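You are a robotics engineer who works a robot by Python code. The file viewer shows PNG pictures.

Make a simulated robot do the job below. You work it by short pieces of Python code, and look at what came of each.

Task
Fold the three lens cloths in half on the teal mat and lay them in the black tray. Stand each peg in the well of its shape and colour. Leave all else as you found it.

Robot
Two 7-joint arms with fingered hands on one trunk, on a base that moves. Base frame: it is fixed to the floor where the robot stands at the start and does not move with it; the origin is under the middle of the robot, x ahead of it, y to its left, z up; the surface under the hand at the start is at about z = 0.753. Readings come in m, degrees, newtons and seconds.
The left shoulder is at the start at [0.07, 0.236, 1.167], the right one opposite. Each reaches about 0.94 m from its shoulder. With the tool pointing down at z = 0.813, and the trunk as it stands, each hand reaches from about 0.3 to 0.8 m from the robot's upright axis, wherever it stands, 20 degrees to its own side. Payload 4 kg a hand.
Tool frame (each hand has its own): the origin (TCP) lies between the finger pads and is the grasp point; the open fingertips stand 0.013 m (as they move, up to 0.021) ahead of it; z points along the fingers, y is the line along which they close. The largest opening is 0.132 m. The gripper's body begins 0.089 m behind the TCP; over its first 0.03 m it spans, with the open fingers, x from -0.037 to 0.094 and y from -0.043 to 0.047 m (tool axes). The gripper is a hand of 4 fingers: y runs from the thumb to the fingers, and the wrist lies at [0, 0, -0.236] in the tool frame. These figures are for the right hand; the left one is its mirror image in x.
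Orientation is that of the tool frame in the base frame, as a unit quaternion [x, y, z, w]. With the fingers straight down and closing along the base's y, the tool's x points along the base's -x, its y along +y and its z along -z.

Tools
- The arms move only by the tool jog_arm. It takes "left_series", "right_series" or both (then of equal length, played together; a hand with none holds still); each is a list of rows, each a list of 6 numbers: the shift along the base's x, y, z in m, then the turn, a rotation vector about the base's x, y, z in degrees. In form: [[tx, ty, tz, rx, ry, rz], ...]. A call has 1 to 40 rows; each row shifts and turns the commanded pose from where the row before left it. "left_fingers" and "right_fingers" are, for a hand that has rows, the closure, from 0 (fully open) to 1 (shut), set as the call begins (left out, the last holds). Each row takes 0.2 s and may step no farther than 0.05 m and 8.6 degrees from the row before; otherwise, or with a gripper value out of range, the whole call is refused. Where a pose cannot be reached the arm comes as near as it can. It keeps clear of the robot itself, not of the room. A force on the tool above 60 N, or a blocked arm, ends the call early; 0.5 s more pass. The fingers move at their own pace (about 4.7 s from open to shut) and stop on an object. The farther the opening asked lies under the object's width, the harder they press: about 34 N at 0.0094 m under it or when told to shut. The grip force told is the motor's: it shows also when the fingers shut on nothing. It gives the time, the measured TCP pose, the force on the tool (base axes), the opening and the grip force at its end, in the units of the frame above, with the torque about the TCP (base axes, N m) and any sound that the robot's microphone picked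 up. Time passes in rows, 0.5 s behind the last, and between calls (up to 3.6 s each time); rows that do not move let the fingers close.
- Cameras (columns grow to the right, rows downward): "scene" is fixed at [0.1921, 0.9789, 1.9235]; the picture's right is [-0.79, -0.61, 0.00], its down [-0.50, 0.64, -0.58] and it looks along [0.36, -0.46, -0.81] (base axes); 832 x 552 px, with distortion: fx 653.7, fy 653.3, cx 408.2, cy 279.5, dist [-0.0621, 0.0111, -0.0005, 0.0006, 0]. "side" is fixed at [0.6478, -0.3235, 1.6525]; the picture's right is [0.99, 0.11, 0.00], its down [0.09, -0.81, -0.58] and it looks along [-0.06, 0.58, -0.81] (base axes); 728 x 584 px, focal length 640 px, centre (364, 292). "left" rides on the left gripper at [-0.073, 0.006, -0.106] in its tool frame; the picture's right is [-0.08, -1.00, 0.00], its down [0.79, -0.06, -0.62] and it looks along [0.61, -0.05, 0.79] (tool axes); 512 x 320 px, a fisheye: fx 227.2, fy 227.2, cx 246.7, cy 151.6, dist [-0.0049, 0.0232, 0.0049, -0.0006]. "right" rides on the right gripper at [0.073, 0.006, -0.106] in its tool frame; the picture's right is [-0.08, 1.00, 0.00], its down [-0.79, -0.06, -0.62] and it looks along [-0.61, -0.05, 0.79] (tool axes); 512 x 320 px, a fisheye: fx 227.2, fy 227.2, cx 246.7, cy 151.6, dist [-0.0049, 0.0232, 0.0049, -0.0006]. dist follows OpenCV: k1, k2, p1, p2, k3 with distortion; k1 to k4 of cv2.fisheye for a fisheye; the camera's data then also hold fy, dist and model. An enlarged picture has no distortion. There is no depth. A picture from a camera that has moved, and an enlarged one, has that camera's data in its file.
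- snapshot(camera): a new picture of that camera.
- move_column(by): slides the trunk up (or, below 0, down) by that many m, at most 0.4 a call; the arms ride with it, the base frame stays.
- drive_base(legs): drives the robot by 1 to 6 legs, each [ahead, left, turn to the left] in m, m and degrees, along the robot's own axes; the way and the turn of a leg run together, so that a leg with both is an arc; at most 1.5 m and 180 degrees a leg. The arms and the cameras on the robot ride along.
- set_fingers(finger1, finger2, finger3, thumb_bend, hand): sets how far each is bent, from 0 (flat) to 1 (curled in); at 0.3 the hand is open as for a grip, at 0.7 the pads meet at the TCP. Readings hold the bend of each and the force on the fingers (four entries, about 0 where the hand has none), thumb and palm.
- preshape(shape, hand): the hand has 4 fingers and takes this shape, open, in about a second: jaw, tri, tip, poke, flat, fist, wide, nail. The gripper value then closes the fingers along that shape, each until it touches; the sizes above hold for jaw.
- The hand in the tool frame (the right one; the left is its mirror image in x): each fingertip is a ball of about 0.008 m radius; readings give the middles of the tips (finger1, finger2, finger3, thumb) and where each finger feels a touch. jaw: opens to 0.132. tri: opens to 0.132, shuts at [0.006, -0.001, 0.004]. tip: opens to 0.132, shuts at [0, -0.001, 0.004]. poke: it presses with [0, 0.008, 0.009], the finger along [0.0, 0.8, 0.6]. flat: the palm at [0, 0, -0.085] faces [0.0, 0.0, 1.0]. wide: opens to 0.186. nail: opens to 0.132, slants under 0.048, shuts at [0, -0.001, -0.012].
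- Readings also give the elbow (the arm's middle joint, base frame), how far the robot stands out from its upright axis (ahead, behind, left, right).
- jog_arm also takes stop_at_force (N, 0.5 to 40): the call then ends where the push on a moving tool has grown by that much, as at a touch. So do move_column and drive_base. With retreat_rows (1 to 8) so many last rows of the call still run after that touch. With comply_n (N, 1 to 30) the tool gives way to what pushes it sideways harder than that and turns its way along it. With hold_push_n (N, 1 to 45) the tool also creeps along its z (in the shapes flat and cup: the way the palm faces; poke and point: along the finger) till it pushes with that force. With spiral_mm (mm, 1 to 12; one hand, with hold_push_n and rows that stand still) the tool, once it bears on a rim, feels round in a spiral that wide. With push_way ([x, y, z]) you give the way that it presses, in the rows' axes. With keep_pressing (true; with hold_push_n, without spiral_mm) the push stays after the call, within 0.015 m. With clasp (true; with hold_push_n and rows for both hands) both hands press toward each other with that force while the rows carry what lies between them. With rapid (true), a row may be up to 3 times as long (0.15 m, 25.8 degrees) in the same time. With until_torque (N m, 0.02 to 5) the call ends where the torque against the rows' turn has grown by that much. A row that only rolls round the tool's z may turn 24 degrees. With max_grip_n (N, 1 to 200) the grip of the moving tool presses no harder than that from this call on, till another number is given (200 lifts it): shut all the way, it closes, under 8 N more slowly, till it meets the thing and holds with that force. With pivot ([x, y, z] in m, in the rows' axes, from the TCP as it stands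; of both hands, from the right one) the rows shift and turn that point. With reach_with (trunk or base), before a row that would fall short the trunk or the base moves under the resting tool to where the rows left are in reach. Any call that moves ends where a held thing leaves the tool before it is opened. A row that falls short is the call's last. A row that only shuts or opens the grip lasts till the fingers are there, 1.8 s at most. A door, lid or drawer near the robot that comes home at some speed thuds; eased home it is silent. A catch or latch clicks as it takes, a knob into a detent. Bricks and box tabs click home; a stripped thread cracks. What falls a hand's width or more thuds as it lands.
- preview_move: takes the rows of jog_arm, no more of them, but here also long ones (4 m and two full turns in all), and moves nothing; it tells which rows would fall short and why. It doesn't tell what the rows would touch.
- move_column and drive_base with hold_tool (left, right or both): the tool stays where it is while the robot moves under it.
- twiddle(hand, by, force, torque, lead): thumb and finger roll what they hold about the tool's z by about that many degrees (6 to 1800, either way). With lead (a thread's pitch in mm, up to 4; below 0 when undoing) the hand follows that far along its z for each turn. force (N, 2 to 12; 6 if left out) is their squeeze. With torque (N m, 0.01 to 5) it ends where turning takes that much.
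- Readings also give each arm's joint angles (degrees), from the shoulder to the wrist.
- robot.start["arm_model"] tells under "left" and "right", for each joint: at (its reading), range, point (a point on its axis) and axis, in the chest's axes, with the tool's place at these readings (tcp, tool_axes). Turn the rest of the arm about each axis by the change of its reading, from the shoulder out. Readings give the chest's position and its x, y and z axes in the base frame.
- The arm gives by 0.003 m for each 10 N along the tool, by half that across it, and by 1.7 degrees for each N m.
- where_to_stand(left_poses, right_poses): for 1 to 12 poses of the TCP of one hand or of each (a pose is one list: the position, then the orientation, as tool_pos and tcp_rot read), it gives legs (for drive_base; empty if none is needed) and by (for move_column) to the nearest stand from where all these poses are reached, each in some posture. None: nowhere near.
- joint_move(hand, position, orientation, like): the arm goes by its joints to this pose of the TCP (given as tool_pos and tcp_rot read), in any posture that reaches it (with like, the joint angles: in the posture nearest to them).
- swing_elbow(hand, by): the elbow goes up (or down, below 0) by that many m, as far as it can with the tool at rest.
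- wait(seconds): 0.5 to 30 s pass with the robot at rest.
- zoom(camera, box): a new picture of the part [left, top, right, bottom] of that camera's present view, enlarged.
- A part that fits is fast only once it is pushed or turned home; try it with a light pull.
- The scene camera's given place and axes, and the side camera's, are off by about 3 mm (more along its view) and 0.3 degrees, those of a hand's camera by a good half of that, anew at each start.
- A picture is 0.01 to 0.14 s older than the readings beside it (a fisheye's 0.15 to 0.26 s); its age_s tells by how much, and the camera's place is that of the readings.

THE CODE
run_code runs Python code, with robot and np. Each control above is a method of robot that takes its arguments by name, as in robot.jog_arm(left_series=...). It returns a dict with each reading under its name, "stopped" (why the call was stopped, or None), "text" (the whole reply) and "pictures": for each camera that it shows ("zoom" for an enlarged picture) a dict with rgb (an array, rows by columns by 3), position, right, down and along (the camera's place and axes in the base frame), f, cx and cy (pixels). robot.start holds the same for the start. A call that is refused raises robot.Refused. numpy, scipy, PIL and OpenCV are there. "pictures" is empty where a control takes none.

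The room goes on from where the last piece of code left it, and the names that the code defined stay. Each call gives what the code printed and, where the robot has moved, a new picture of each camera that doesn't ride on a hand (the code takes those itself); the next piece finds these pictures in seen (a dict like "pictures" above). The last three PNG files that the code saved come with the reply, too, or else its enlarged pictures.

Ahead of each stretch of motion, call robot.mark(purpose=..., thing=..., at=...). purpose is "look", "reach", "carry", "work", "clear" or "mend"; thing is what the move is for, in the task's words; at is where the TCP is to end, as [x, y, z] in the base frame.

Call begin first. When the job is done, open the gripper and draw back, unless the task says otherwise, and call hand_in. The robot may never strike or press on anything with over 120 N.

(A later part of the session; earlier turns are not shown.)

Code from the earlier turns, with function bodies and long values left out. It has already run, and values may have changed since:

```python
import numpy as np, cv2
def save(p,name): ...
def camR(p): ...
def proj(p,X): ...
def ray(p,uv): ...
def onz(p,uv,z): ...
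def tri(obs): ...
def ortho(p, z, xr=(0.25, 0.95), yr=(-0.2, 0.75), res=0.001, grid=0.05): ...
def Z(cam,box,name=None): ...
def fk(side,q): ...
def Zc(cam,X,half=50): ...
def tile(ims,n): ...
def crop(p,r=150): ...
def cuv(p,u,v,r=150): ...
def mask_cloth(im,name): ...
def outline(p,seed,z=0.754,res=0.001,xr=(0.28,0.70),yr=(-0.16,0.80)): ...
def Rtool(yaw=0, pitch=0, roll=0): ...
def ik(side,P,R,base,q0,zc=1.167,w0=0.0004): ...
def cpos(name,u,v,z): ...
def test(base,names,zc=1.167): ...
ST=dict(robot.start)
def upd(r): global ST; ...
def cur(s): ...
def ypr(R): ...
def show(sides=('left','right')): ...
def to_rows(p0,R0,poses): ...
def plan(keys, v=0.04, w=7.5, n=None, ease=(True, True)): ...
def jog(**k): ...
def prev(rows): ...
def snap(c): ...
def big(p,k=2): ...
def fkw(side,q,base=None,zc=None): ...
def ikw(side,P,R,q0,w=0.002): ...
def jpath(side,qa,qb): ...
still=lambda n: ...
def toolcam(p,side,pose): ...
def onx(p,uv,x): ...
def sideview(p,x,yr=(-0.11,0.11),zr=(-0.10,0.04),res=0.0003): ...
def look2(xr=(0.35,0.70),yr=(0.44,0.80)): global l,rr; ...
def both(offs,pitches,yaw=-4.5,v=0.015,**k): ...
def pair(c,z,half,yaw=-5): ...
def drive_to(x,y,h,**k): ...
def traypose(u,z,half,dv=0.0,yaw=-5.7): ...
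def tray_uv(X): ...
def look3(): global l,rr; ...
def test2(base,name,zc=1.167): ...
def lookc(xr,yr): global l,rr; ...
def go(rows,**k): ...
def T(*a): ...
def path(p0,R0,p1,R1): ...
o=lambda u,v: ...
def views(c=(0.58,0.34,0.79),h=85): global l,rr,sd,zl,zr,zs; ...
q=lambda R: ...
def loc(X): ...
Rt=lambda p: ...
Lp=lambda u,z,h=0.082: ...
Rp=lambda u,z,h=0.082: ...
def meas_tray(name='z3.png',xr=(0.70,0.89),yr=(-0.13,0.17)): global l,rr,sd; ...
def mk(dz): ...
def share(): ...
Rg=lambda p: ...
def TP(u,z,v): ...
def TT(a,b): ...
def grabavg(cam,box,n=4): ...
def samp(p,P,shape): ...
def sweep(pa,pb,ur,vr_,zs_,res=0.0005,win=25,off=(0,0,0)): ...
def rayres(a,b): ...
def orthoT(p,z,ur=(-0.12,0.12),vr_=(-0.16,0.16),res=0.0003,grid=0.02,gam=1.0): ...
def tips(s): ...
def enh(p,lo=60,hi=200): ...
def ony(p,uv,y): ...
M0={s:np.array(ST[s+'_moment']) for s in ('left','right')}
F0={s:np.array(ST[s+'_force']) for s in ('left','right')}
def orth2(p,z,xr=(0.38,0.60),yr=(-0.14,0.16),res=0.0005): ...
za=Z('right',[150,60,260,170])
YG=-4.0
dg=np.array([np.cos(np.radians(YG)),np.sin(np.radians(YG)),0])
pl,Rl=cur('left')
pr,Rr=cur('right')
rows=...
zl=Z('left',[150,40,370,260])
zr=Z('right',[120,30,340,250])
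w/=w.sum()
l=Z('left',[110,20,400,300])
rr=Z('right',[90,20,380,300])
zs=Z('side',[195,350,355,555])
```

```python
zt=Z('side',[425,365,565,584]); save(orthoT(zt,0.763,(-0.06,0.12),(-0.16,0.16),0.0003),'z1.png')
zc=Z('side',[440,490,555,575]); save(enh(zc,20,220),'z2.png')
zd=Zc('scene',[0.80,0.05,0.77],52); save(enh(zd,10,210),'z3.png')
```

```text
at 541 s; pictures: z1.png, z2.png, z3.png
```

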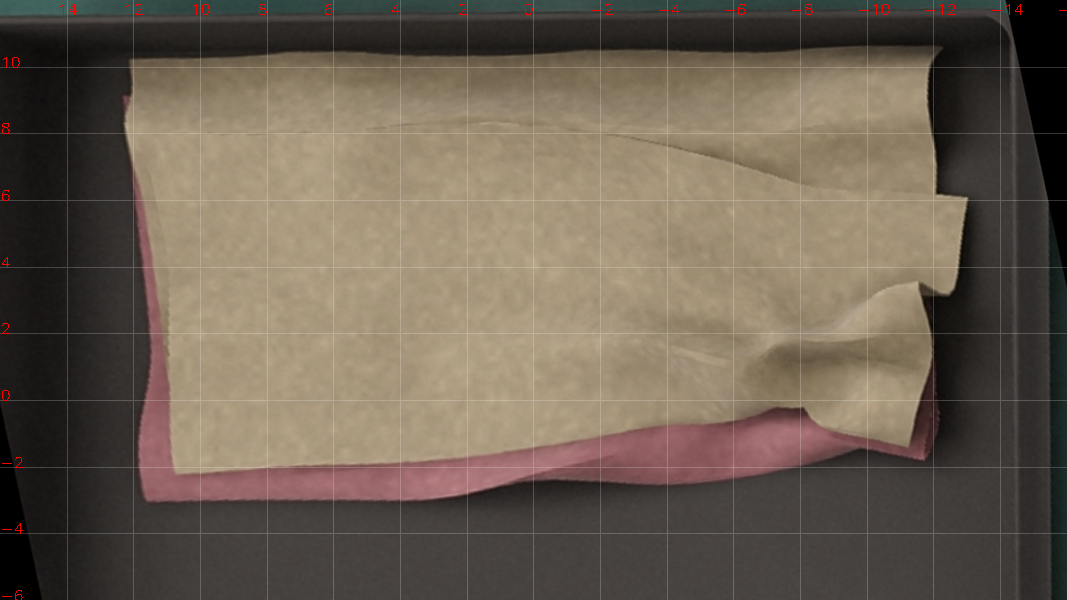

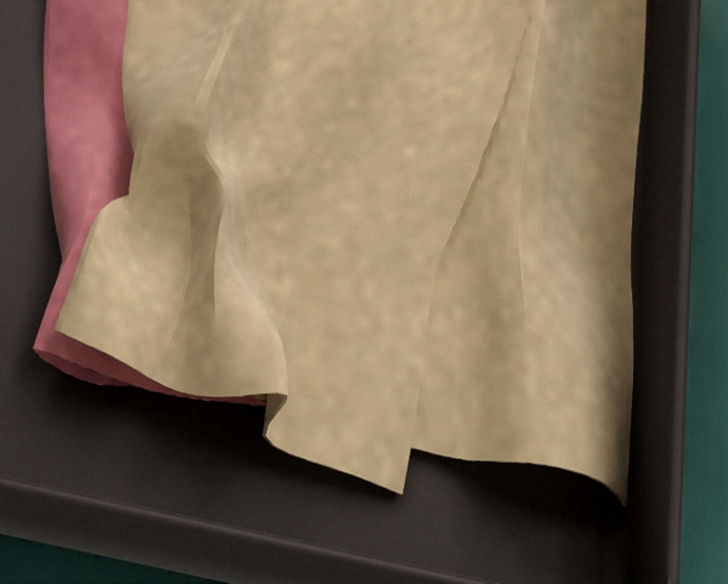

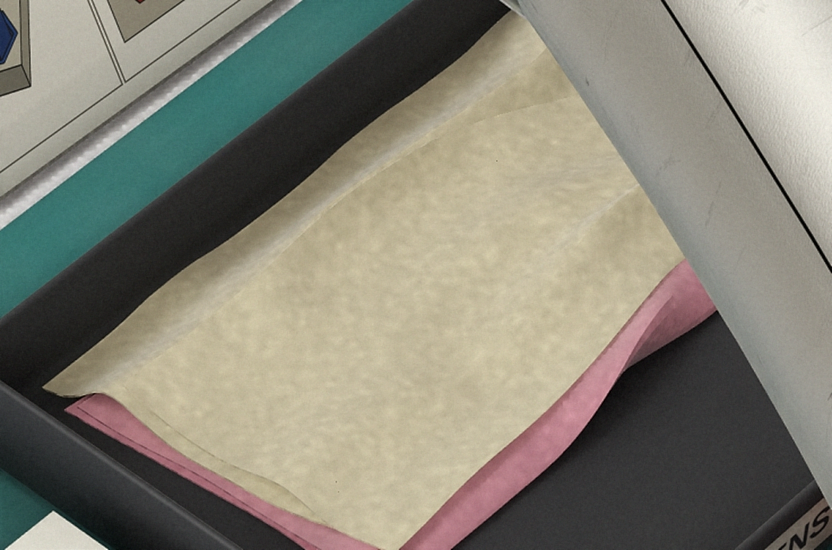

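```python
pl,Rl=cur('left'); pr,Rr=cur('right')
robot.mark(purpose='mend',thing='yellow lens cloth',at=np.round(TP(0.024,0.775,-0.096),3).tolist())
kl=[(pl+[-0.004,0,0.025],Rg(11)),([0.51,0.088,0.835],Rg(7)),([0.48,0.091,0.855],Rg(3)),([0.46,0.092,0.862],Rg(0))]
kr=[(pr+[-0.004,0,0.03],Rg(15)),([0.57,-0.064,0.862],Rg(11)),([0.68,-0.068,0.882],Rt(5)),(TP(0.022,0.872,-0.096),Rt(-1))]
rows=plan({'left':kl,'right':kr},v=0.03); print(len(rows['left_series']))
r=go(rows,left_fingers=0.6,right_fingers=0.73)
upd(robot.move_column(by=-0.05)); show()
zr=Z('right',[130,20,350,240]); save(zr,'z1.png')
save(orthoT(zr,0.763,(-0.06,0.12),(-0.16,0.0),0.0003),'z2.png')
print([np.round(np.r_[tray_uv(t),t[2]],4).tolist() for t in tips('right')])
zs=Z('side',[205,360,365,555]); save(zs,'z3.png')
```

```text
13
t 546.0 stopped None base [0.1614, 0.2742, -18.1] chest [0.1656, 0.2681, 1.2032]
  left [0.4601 0.092  0.8123] ypr [-4.3 -0.   0. ] F [-0.1, 0.1, 0.3] gap 0.0522 grip 0.1 ff [0.0, 0.0, 0.0, 0.0, 0.0, 0.1] q [96.5, -5.3, -109.8, 109.5, -68.7, -0.8, 37.3]
  right [ 0.7736 -0.0719  0.8216] ypr [-5.4 -0.6 -0. ] F [-0.4, 0.5, 0.1] gap 0.0347 grip 0.1 ff [0.1, 0.0, 0.0, 0.0, 0.1, 0.0] q [92.8, 2.9, -122.7, 39.8, -70.5, 26.5, -62.0]
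[[-0.0015, -0.1198, 0.8172], [-0.0021, -0.0969, 0.8152], [-0.0029, -0.0726, 0.8163], [0.0501, -0.0957, 0.8176]]
at 546 s; pictures: scene, side, z1.png, z2.png, z3.png
```

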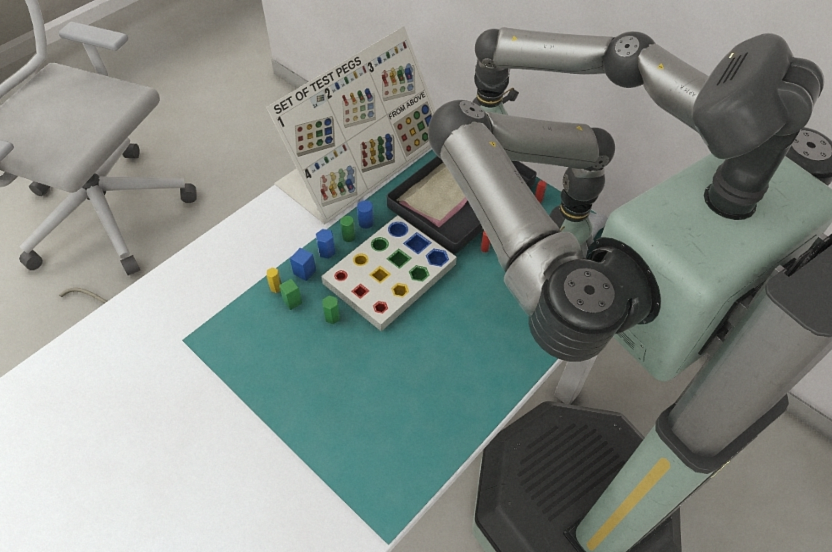

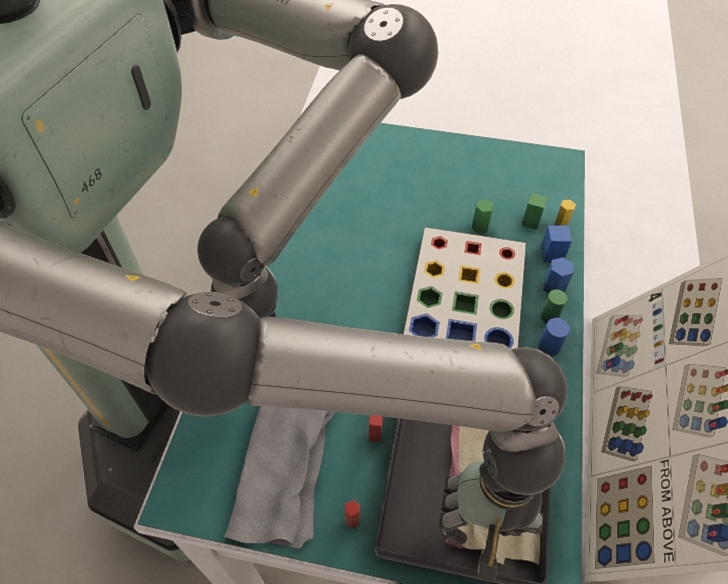

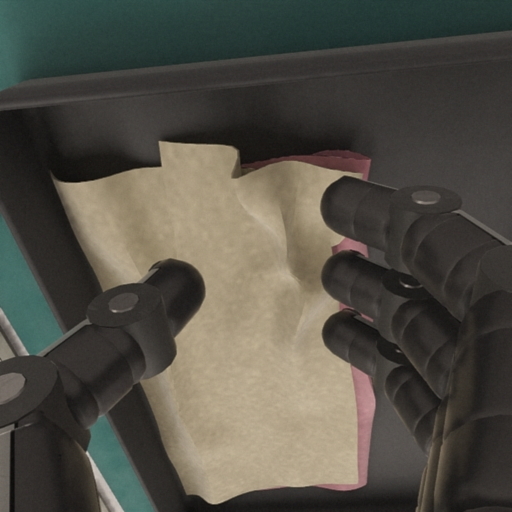

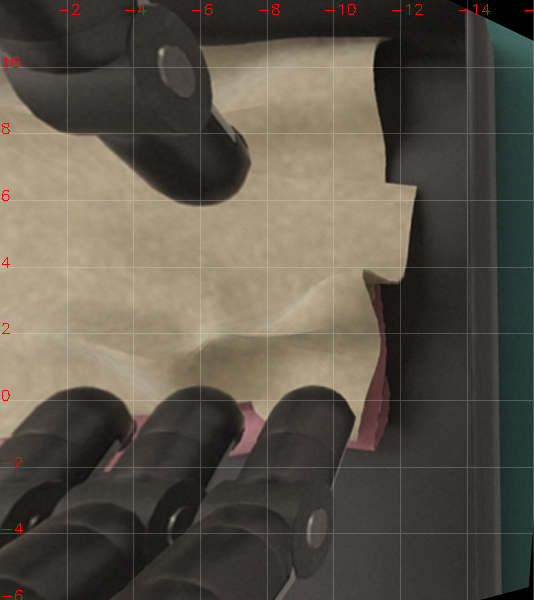

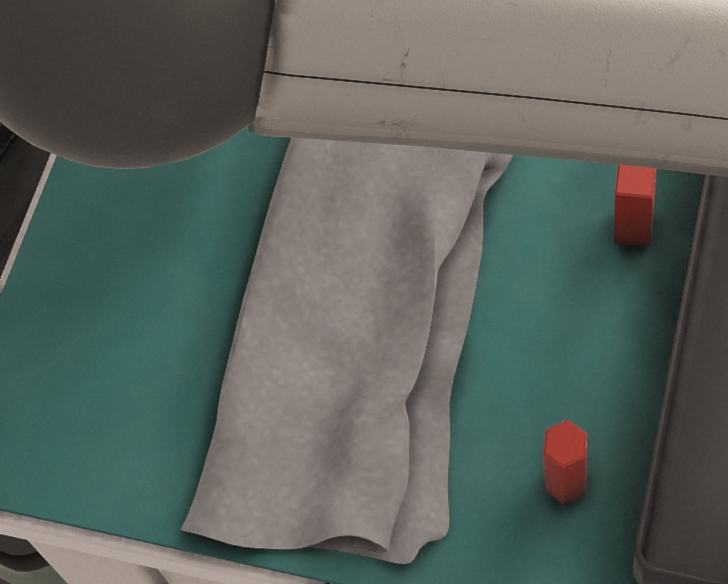

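```python
dt=np.array([np.cos(np.radians(-5.7)),np.sin(np.radians(-5.7)),0]); at_=np.array([-dt[1],dt[0],0])
rows=plan({'right':[(TP(0.0235,0.7775,-0.0945),Rt(-1.6))]},n=6)
r=go(rows); M0['right']=np.array(ST['right_moment']); F0['right']=np.array(ST['right_force']); show(['right'])
r=jog(right_series=still(6),hold_push_n=5); show(['right']); sh=share()
zr=Z('right',[130,30,350,250]); save(zr,'z1.png')
```

```text
t 547.7 stopped None base [0.1614, 0.2742, -18.1] chest [0.1658, 0.268, 1.2032]
  right [ 0.7748 -0.0703  0.7772] ypr [-5.8 -1.6  0.2] F [-0.5, 0.7, 0.8] gap 0.0347 grip 0.0 ff [0.0, 0.1, 0.0, 0.1, 0.0, 0.1] q [87.0, -2.5, -128.9, 29.0, -67.2, 32.1, -63.4]
t 549.1 stopped None base [0.1614, 0.2742, -18.1] chest [0.1655, 0.2683, 1.2032]
  right [ 0.7752 -0.0699  0.773 ] ypr [-5.8 -1.5  0.2] F [-0.2, 0.8, 3.9] gap 0.0353 grip 0.1 ff [0.0, 0.1, 0.0, 0.1, 0.0, 0.0] q [86.4, -2.8, -129.3, 28.4, -66.7, 32.3, -63.3]
{'left': array([-0.025, -0.2  ]), 'right': array([0.004, 3.1  ])}
at 549 s; pictures: scene, side, z1.png
```

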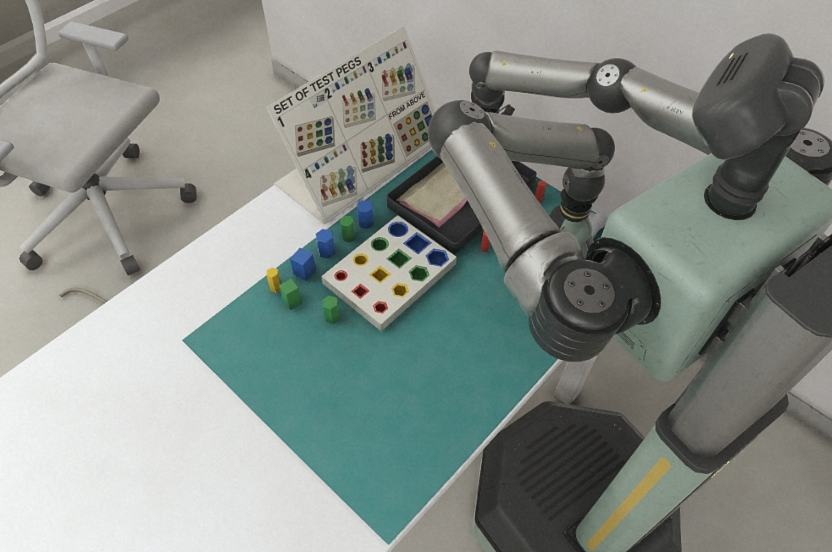

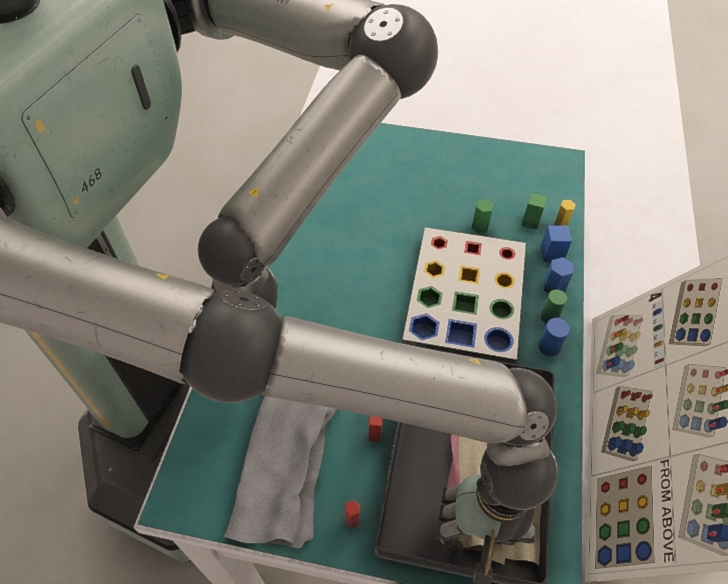

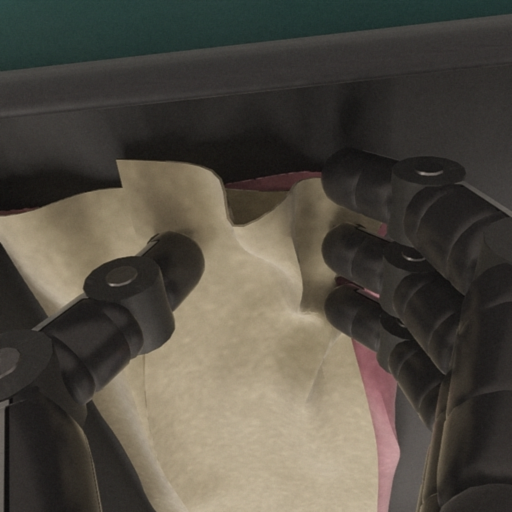

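```python
Rs=[[*(dt*0.0022),0,0,0]]*6+still(2)
print(robot.preview_move(right_series=Rs)['text'][:40])
r=jog(right_series=Rs,right_fingers=0.51,hold_push_n=4); show(['right'])
zr=Z('right',[110,30,350,270]); save(zr,'z1.png')
save(orthoT(zr,0.763,(-0.06,0.12),(-0.16,0.0),0.0003),'z2.png')
```

```text
every row is in reach
right fingertips a
t 551.4 stopped None base [0.1615, 0.2742, -18.1] chest [0.1656, 0.2685, 1.2019]
  right [ 0.7895 -0.0711  0.772 ] ypr [-6.  -1.1  0.1] F [0.2, 0.0, 4.7] gap 0.0665 grip 0.0 ff [0.0, 0.1, 0.1, 0.0, 0.0, 0.0] q [86.3, -6.9, -143.7, 24.7, -57.9, 45.0, -55.5]
at 551 s; pictures: scene, side, z1.png, z2.png
```

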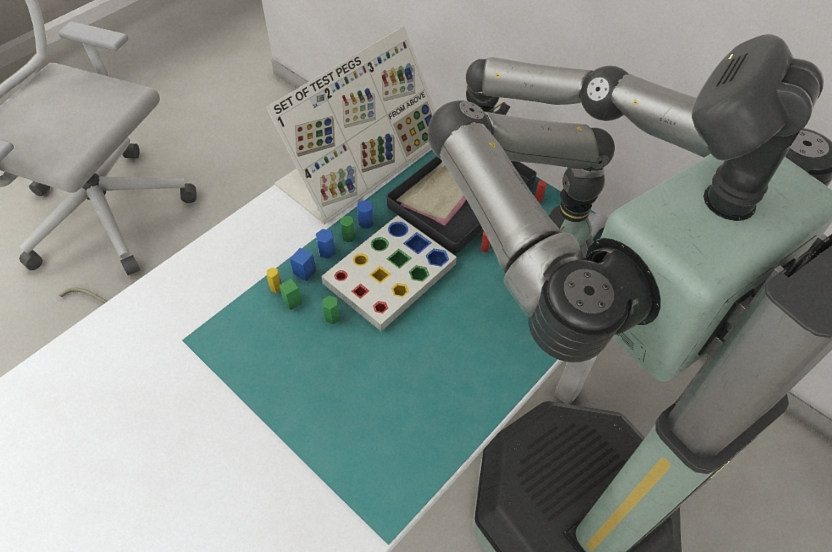

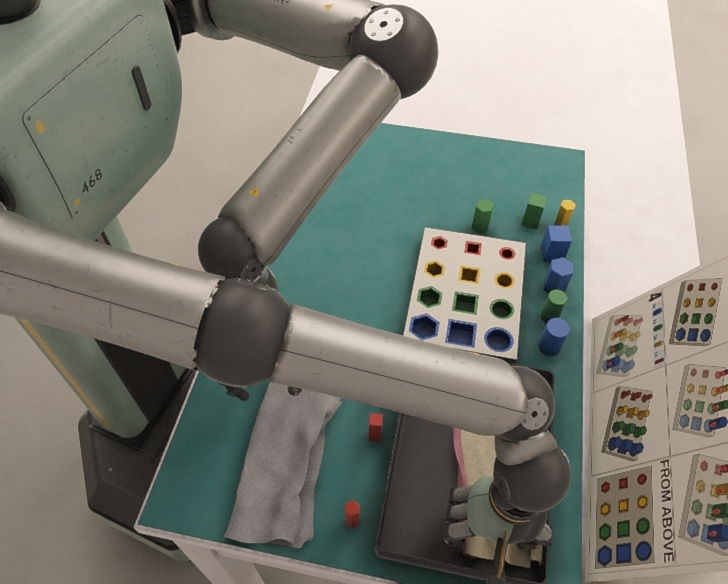

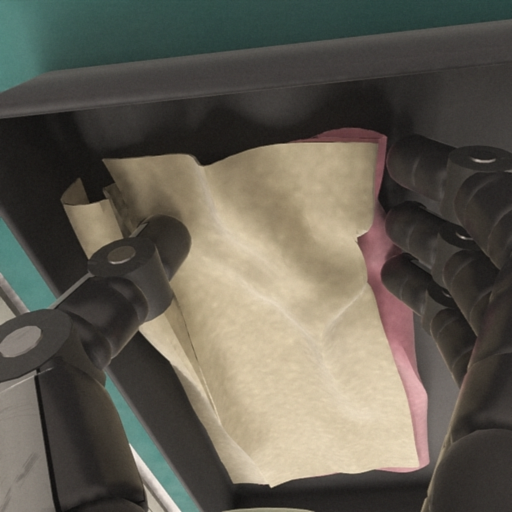

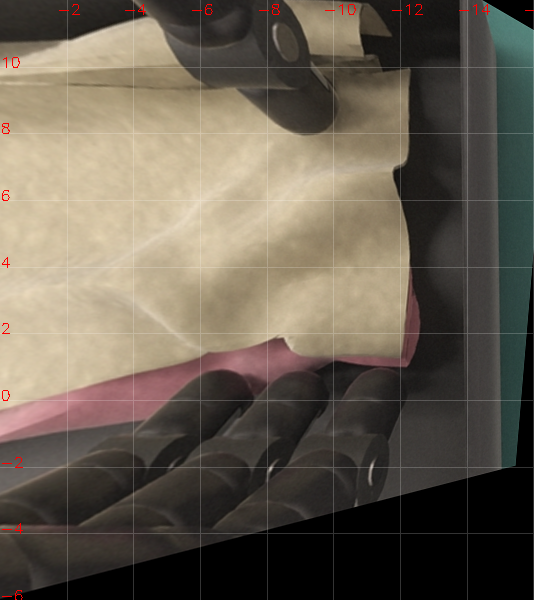

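```python
pr,Rr=cur('right'); print(tray_uv(pr))
robot.mark(purpose='mend',thing='yellow lens cloth',at=np.round(TP(0.026,0.773,-0.094),3).tolist())
rows=plan({'right':[(pr+[0,0,0.016],Rt(-0.5)),(TP(0.041,0.803,-0.094),Rt(1)),(TP(0.047,0.80,-0.094),Rt(1))]},n=8)
print(robot.preview_move(**rows)['text'][:200])
rows2=plan({'right':[(pr+[0,0,0.016],Rt(-0.5)),(TP(0.047,0.803,-0.094),Rt(0)),(TP(0.051,0.775,-0.094),Rt(-1))]},n=12)
print(robot.preview_move(**rows2)['text'][:400])
```

```text
[ 0.039  -0.0937]
every row is in reach
right fingertips at the last pose, as now bent (base frame): [[0.753, -0.091, 0.793], [0.754, -0.068, 0.793], [0.757, -0.045, 0.792], [0.839, -0.076, 0.795]]
right hand would fall short: row 10, 11 (row 10: joint 3 at its end (1 is at the shoulder); short by 0.009 m and 0.0 degrees; another posture of the arm reaches the last pose; with reach_with the robot looks for a place from which the rows are in reach)
right fingertips at the last pose, as now bent (base frame): [[0.757, -0.092, 0.77], [0.758, -0.069, 0.77], [0.761, -0.046, 0.769], [0.843, -0.077
at 551 s; pictures: scene, side
```

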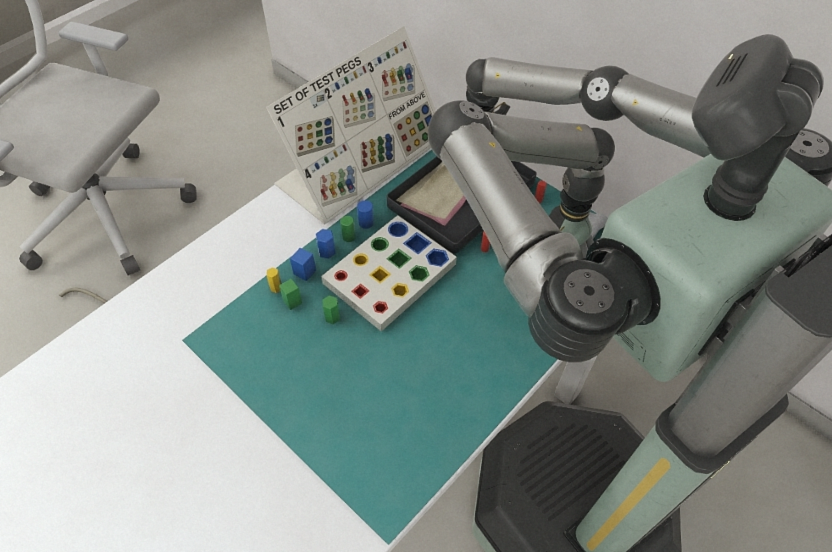

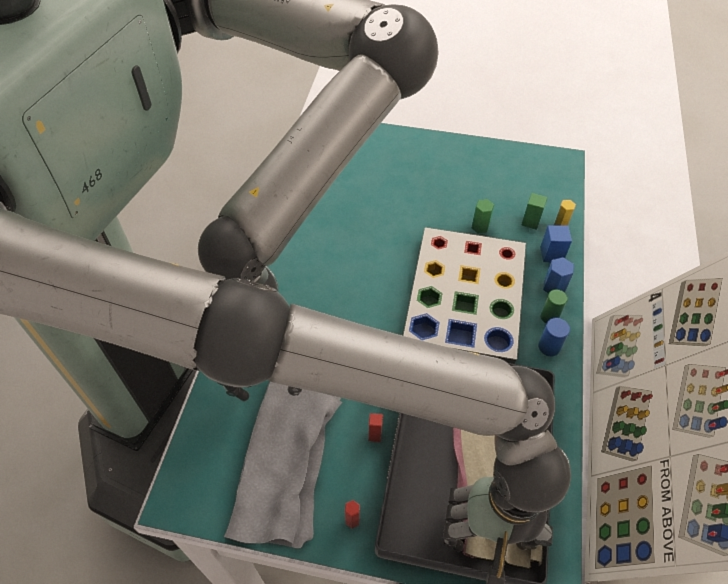

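```python
r=jog(right_series=[[*(dt*-0.003),0,0,0]]*5,hold_push_n=4); show(['right'])
pr,Rr=cur('right')
rows=plan({'right':[(pr+[0,0,0.016],Rt(-1)),(TP(0.034,0.803,-0.094),Rt(-1)),(TP(0.040,0.80,-0.094),Rt(-1))]},n=8)
r=go(rows,right_fingers=0.73); show(['right'])
zr=Z('right',[110,30,350,270]); save(zr,'z1.png')
save(orthoT(zr,0.763,(-0.06,0.12),(-0.16,0.0),0.0003),'z2.png')
print([np.round(np.r_[tray_uv(t),t[2]],4).tolist() for t in tips('right')])
```

```text
t 552.8 stopped None base [0.1614, 0.2742, -18.1] chest [0.1655, 0.2682, 1.2019]
  right [ 0.7737 -0.0698  0.7724] ypr [-5.9 -1.2  0.2] F [0.5, 0.6, 3.5] gap 0.064 grip 0.0 ff [0.0, 0.0, 0.1, 0.1, 0.0, 0.1] q [89.1, -0.7, -132.7, 36.0, -61.8, 33.3, -56.9]
t 555.0 stopped None base [0.1614, 0.2742, -18.1] chest [0.166, 0.2682, 1.2019]
  right [ 0.7894 -0.0705  0.799 ] ypr [-5.8 -1.4  0.2] F [-0.6, 0.5, -0.1] gap 0.0364 grip 0.1 ff [0.0, 0.0, 0.0, 0.0, 0.1, 0.0] q [89.8, -5.4, -139.6, 28.1, -62.1, 42.7, -58.0]
[[0.013, -0.1151, 0.7945], [0.0134, -0.0936, 0.7942], [0.015, -0.0696, 0.7941], [0.0657, -0.0928, 0.7956]]
at 555 s; pictures: scene, side, z1.png, z2.png
```

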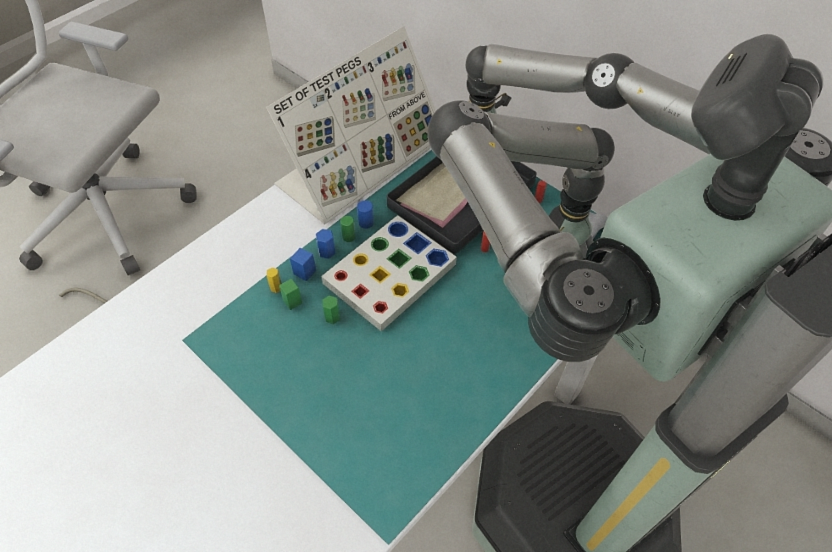

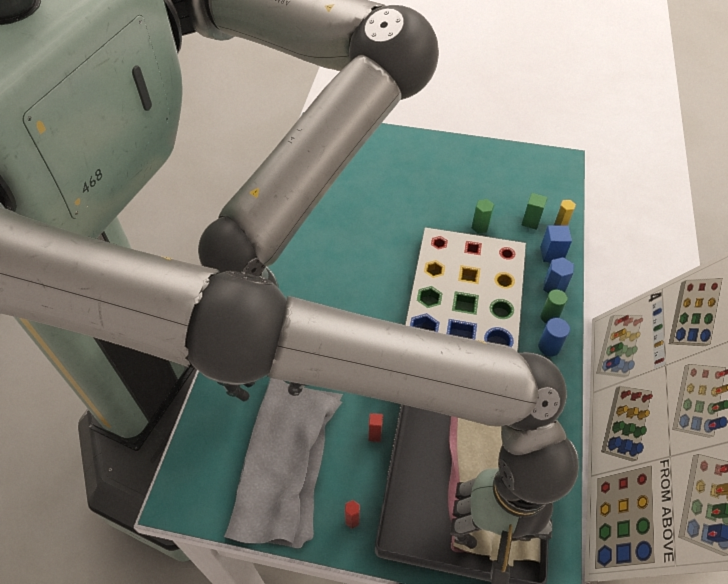

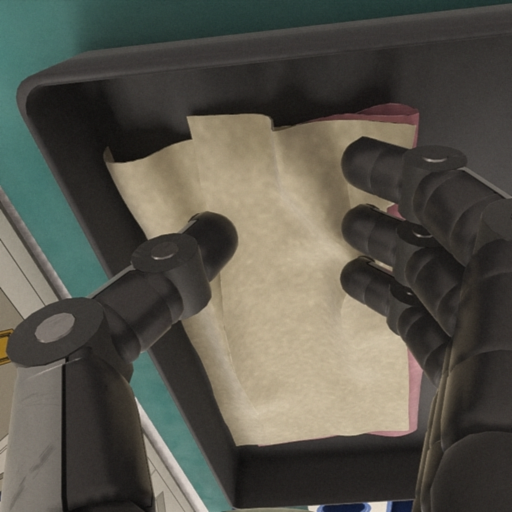

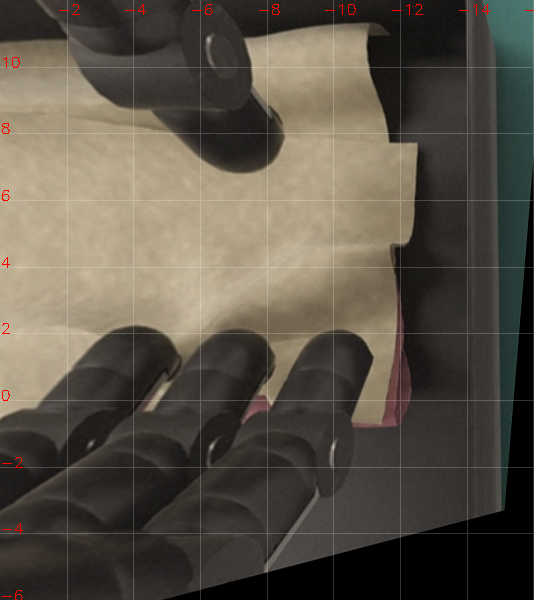

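```python
rows=plan({'right':[(TP(0.039,0.776,-0.094),Rt(-1.3))]},n=4)
r=go(rows); r=jog(right_series=still(4),hold_push_n=5); show(['right']); sh=share()
Rs=[[*(dt*-0.0006),0,0,0]]*6+still(1)
r=jog(right_series=Rs,right_fingers=0.545,hold_push_n=5); show(['right'])
zr=Z('right',[110,30,350,270]); save(zr,'z1.png')
save(orthoT(zr,0.763,(-0.06,0.12),(-0.16,0.0),0.0003),'z2.png')
```

```text
t 557.8 stopped None base [0.1614, 0.2742, -18.1] chest [0.1651, 0.2685, 1.202]
  right [ 0.7893 -0.0725  0.7721] ypr [-5.4 -1.  -0.2] F [-1.0, 0.0, 6.1] gap 0.0364 grip 0.1 ff [0.1, 0.1, 0.0, 0.0, 0.0, 0.1] q [86.4, -6.7, -143.1, 25.0, -58.2, 44.1, -56.3]
{'left': array([-0.011, -0.2  ]), 'right': array([-0.058,  5.3  ])}
t 561.0 stopped None base [0.1615, 0.2742, -18.1] chest [0.1655, 0.2685, 1.2019]
  right [ 0.7859 -0.0719  0.7714] ypr [-5.5 -1.  -0. ] F [0.3, 0.5, 4.6] gap 0.0227 grip 0.9 ff [0.1, 0.0, 0.1, 0.0, 0.0, 0.1] q [87.0, -5.2, -139.8, 27.4, -59.6, 40.9, -57.3]
at 561 s; pictures: scene, side, z1.png, z2.png
```

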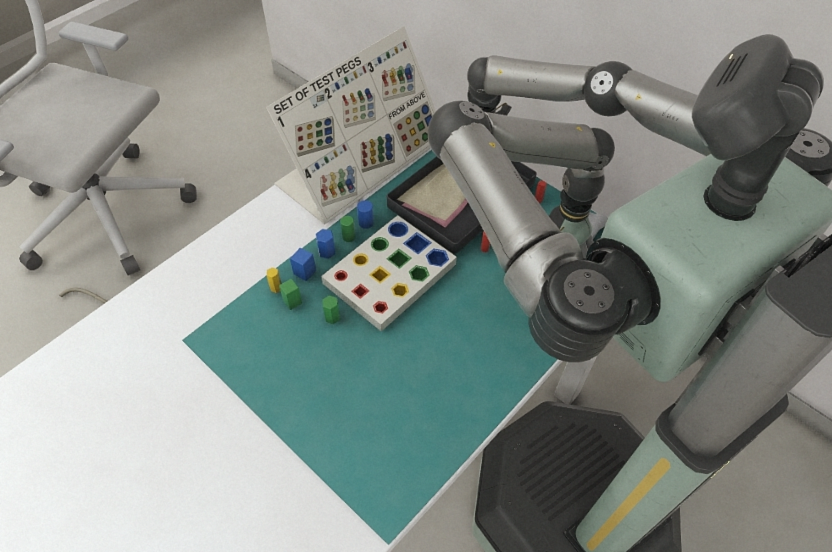

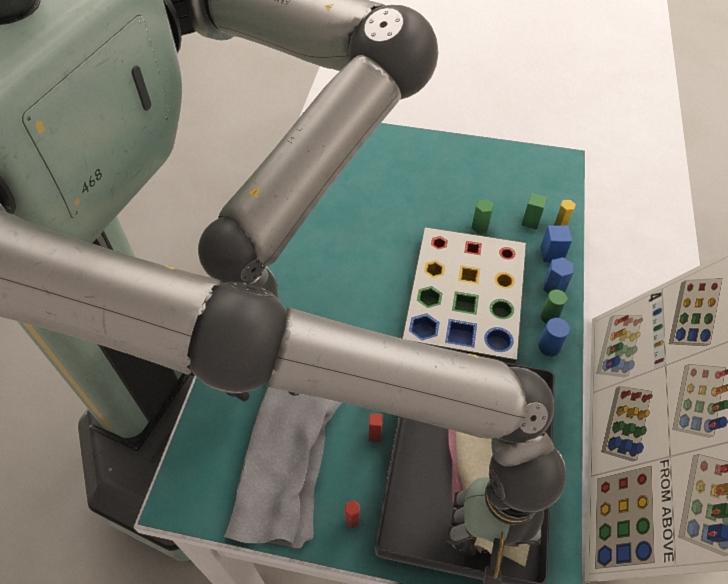

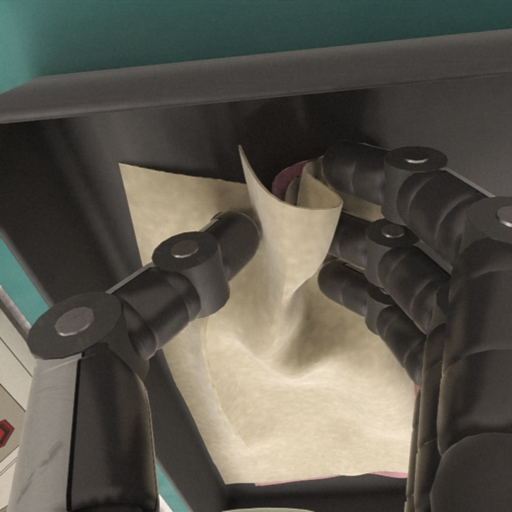

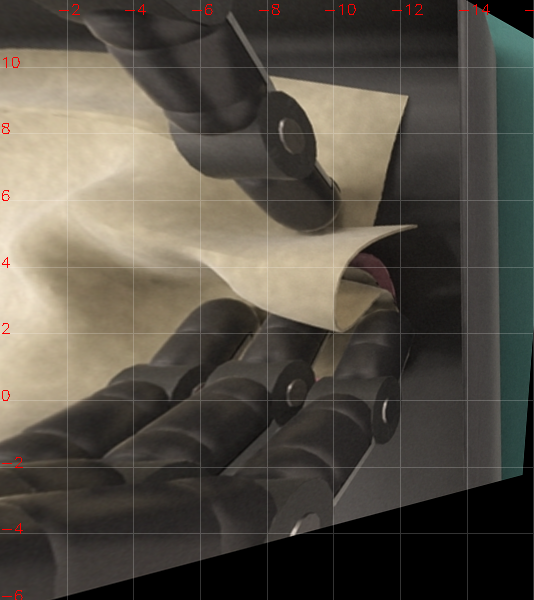

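```python
print(ST['text'][:900])
Rs=[[*(dt*-0.0006),0,0,0]]*8+still(2)
r=jog(right_series=Rs,right_fingers=0.49); show(['right'])
zr=Z('right',[110,30,350,270]); save(zr,'z1.png')
save(orthoT(zr,0.763,(-0.06,0.12),(-0.16,0.0),0.0003),'z2.png')
```

```text
clock: 561.0
left_tool_pos: [0.4602, 0.0925, 0.8116]
left_tcp_rot: [-0.68, 0.733, 0.0, 0.0]
left_force: [0.0, 0.0, 0.3]
left_moment: [0.03, 0.01, -0.01]
left_finger_gap: 0.0522
left_gripper_force: 0.0
left_shape: jaw
left_bend: [0.54, 0.54, 0.54, 0.54]
left_finger forces: [0.1, 0.0, 0.0, 0.0, 0.0, 0.1]
left_fingertips: [[-0.0231, 0.0341, 0.0045], [-0.0005, 0.0341, 0.0049], [0.0228, 0.0338, 0.0057], [0.0004, -0.0361, 0.0035]]
left_joint angles: [96.5, -5.2, -109.8, 109.5, -68.7, -0.7, 37.2]
left_elbow: [0.6071, 0.3089, 1.23]
right_tool_pos: [0.7859, -0.0719, 0.7714]
right_tcp_rot: [-0.672, 0.74, 0.006, -0.006]
right_force: [0.3, 0.5, 4.6]
right_moment: [-0.05, -0.09, 0.0]
right_finger_gap: 0.0227
right_gripper_force: 0.9
right_shape: jaw
right_bend: [0.63, 0.66, 0.65, 0.63]
right_finger forces: [0.1, 0.0, 0.1, 0.0, 0.0, 0.1]
right_fingertips: [[0.0227, 0.0204, 0.004], [0.0003, 0.015, 0.00
t 564.8 stopped None base [0.1614, 0.2742, -18.1] chest [0.165, 0.2685, 1.202]
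  right [ 0.7803 -0.0709  0.7715] ypr [-5.4 -1.  -0.1] F [-2.1, 0.3, 6.5] gap 0.0347 grip 0.7 ff [0.1, 0.0, 0.0, 0.1, 0.0, 0.0] q [87.9, -3.4, -136.4, 30.9, -60.9, 37.3, -57.7]
at 565 s; pictures: scene, side, z1.png, z2.png
```

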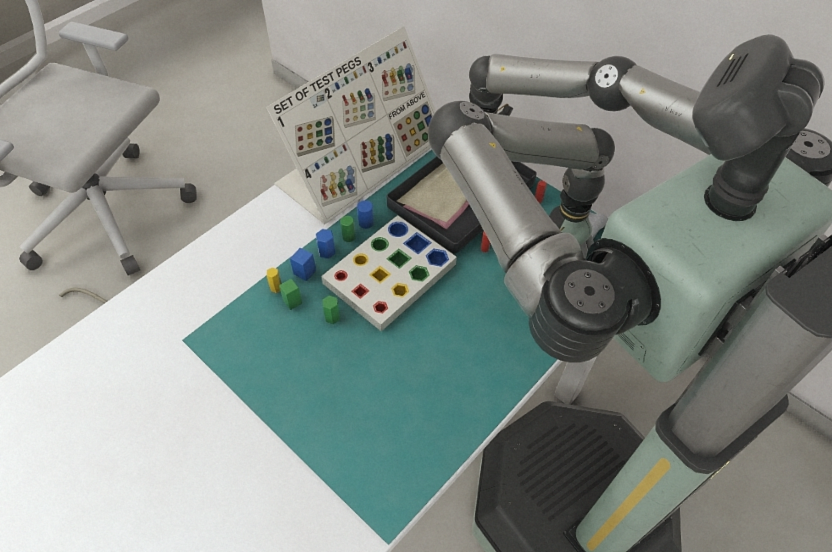

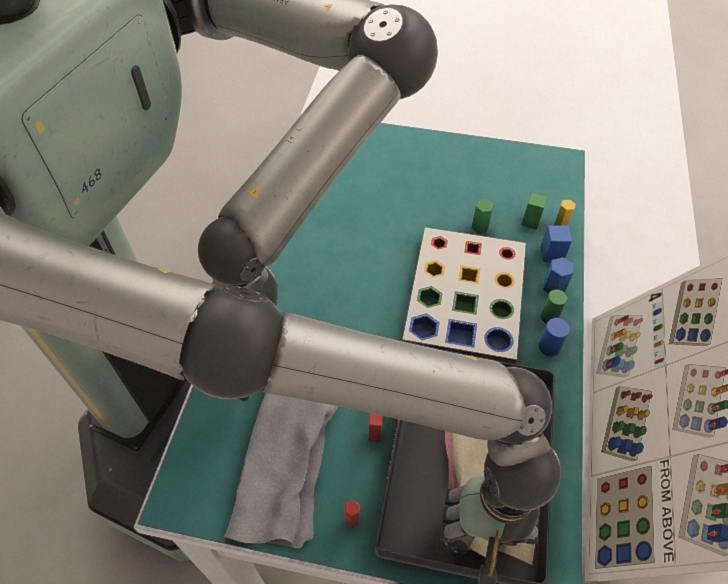

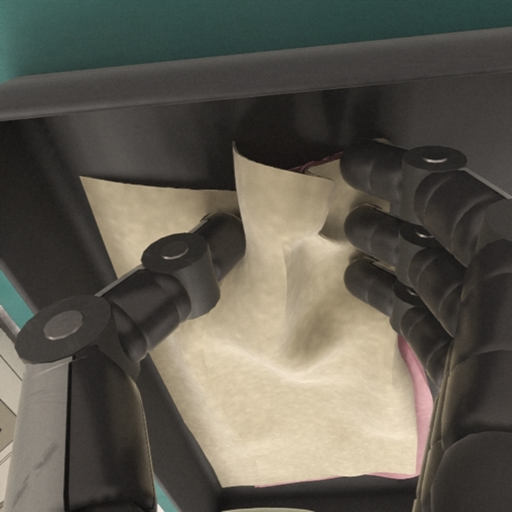

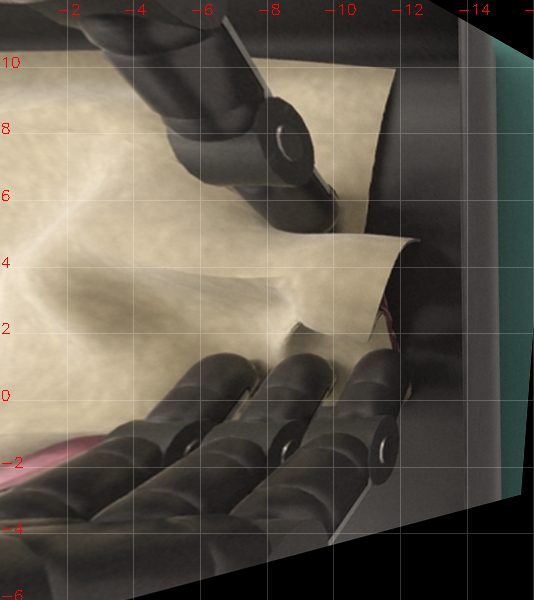

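```python
za=Z('right',[185,75,295,185]); save(enh(za,20,230),'z1.png')
zc=Z('side',[460,520,540,580]); save(enh(zc,15,210),'z2.png')
zd=Zc('scene',[0.80,0.05,0.77],52); save(enh(zd,10,210),'z3.png')
print(ST['right_bend'],ST['right_fingertips'],ST.get('right_touch'))
print(ST['text'][900:2200])
```

```text
[0.6, 0.59, 0.59, 0.61] [[0.0232, 0.0246, 0.0051], [0.0005, 0.0274, 0.0051], [-0.0232, 0.0265, 0.0053], [0.0, -0.0232, 0.0027]] [None, None, None, [-0.0031, -0.0561, 0.014]]
.0, 0.0]
right_fingertips: [[0.0232, 0.0246, 0.0051], [0.0005, 0.0274, 0.0051], [-0.0232, 0.0265, 0.0053], [0.0, -0.0232, 0.0027]]
right_joint angles: [87.9, -3.4, -136.4, 30.9, -60.9, 37.3, -57.7]
right_elbow: [0.4961, -0.0409, 1.167]
right joints allow a turn about the tool's z of: [20.0, -120.0]
trunk travel left (down, up): [-0.681, 0.259]
robot x, y, heading: [0.1614, 0.2742, -18.1]
stands out: [0.76, 0.29, 0.3, 0.3]
chest position: [0.165, 0.2685, 1.202]
chest axes: [[0.9511, -0.3088, -0.0033], [0.3089, 0.9511, 0.0004], [0.003, -0.0014, 1.0]]
at 565 s; pictures: z1.png, z2.png, z3.png
```

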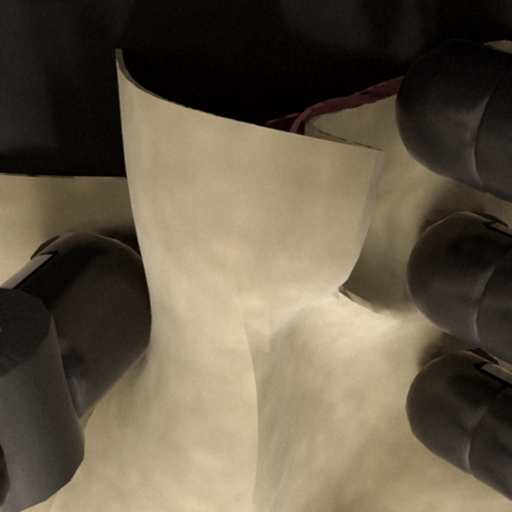

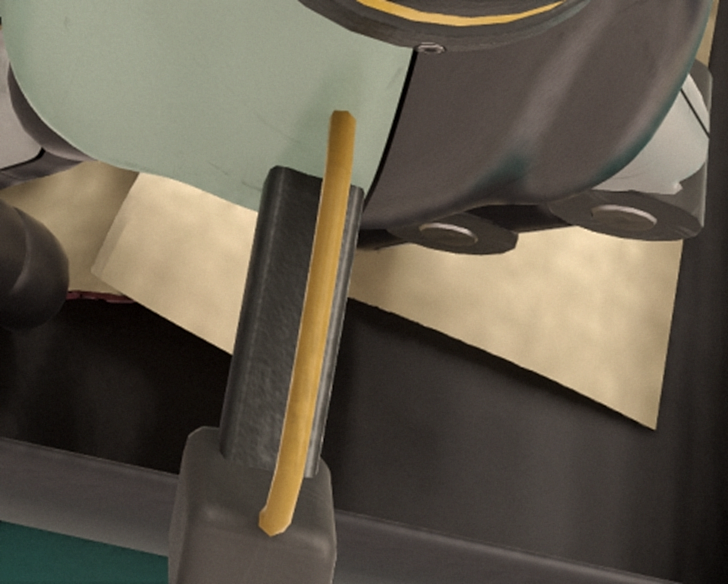

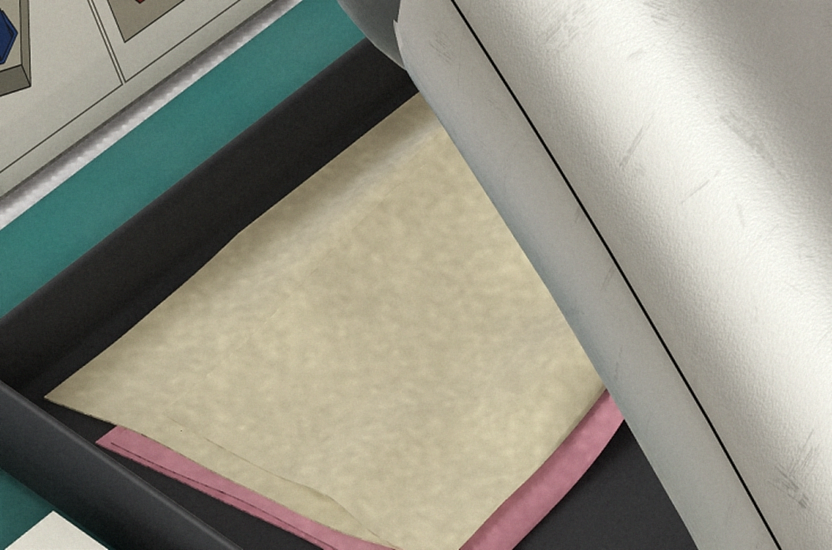

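```python
upd(robot.set_fingers(finger1=0.53,finger2=0.53,finger3=0.53,thumb_bend=0.49,hand='right')); show(['right']); print(ST['right_bend'])
print([np.round(np.r_[tray_uv(t),t[2]],4).tolist() for t in tips('right')])
zr=Z('right',[110,30,350,270]); save(zr,'z1.png')
save(orthoT(zr,0.763,(-0.06,0.12),(-0.16,0.0),0.0003),'z2.png')
```

```text
t 565.7 stopped None base [0.1615, 0.2742, -18.1] chest [0.1653, 0.2685, 1.202]
  right [ 0.7811 -0.0712  0.7716] ypr [-5.4 -1.  -0.1] F [-0.2, 0.5, 6.1] gap 0.0655 grip 0.1 ff [0.0, 0.1, 0.1, 0.0, 0.1, 0.0] q [87.9, -3.4, -136.4, 30.8, -60.8, 37.3, -57.7]
[0.54, 0.54, 0.53, 0.5]
[[-0.0028, -0.1177, 0.7672], [-0.004, -0.0954, 0.7671], [-0.0059, -0.0714, 0.7668], [0.0725, -0.0944, 0.7666]]
at 566 s; pictures: scene, side, z1.png, z2.png
```

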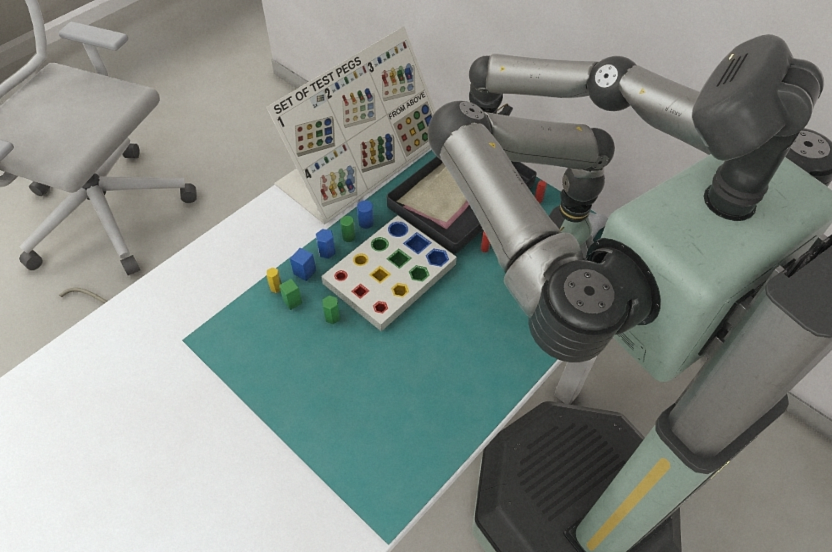

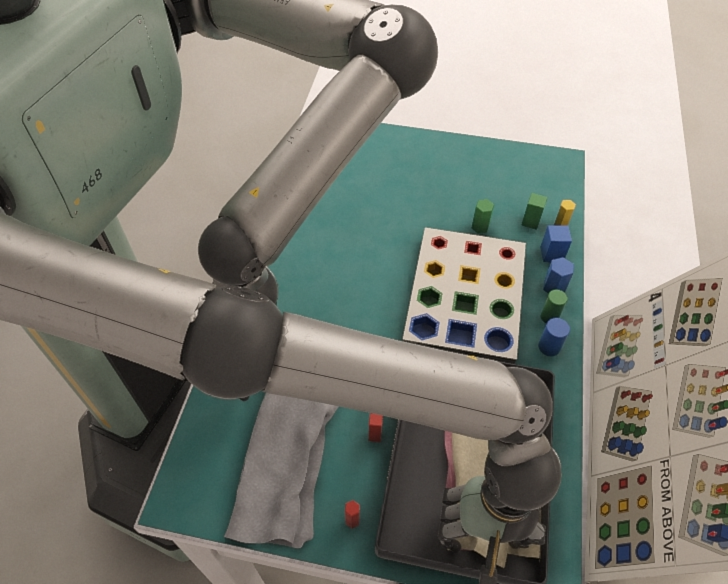

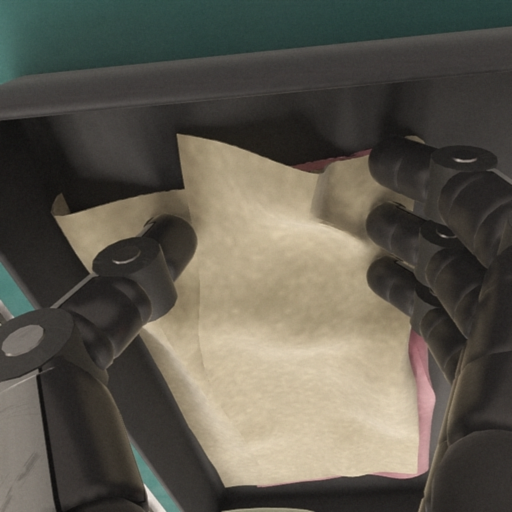

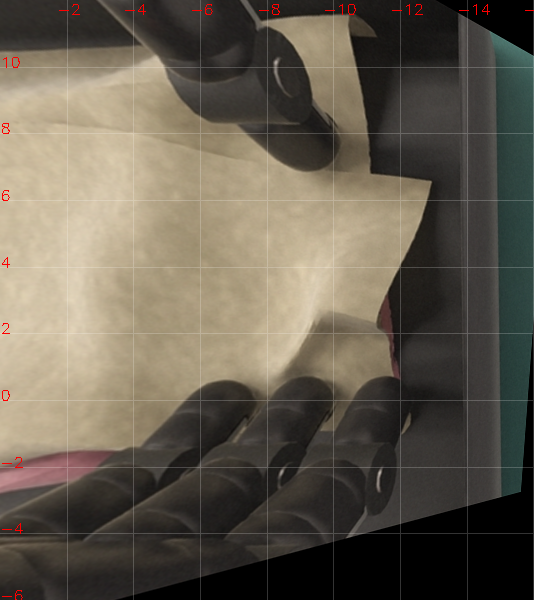

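```python
p,R=cur('right'); pv=(tips('right')[1]-p)
r=jog(right_series=[[0,0,0.0002,*(at_*-3.7)]]*3,pivot=pv.tolist()); show(['right'])
upd(robot.set_fingers(thumb_bend=0.62,hand='right'))
p,R=cur('right'); pv=(tips('right')[1]-p)
r=jog(right_series=[[0,0,-0.0002,*(at_*3.6)]]*3+still(1),pivot=pv.tolist()); show(['right']); sh=share()
print([np.round(np.r_[tray_uv(t),t[2]],4).tolist() for t in tips('right')])
zr=Z('right',[110,30,350,270]); save(zr,'z1.png')
```

```text
t 567.2 stopped stopped in row 3 (right hand): the held thing left the tool; the commanded pose is now the measured one base [0.1614, 0.2742, -18.1] chest [0.1657, 0.2678, 1.2014]
  right [ 0.7776 -0.0708  0.7786] ypr [-5.5  9.2 -0.3] F [-0.4, 0.2, 1.2] gap 0.0675 grip 0.1 ff [0.0, 0.0, 0.0, 0.1, 0.0, 0.1] q [90.6, 13.2, -117.5, 58.6, -59.0, 8.5, -52.7]
t 569.3 stopped None base [0.1614, 0.2742, -18.1] chest [0.1653, 0.2681, 1.2014]
  right [ 0.7811 -0.0711  0.7722] ypr [-5.6 -1.3 -0.5] F [-0.5, 0.9, 3.0] gap 0.0469 grip 0.1 ff [0.0, 0.1, 0.0, 0.0, 0.0, 0.0] q [85.1, -6.3, -134.8, 22.3, -65.9, 37.7, -63.8]
{'left': array([-0.003, -0.3  ]), 'right': array([-0.052,  2.2  ])}
[[-0.005, -0.1178, 0.7681], [-0.0054, -0.0936, 0.7674], [-0.0058, -0.0712, 0.7674], [0.0527, -0.0941, 0.7681]]
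at 569 s; pictures: scene, side, z1.png
```

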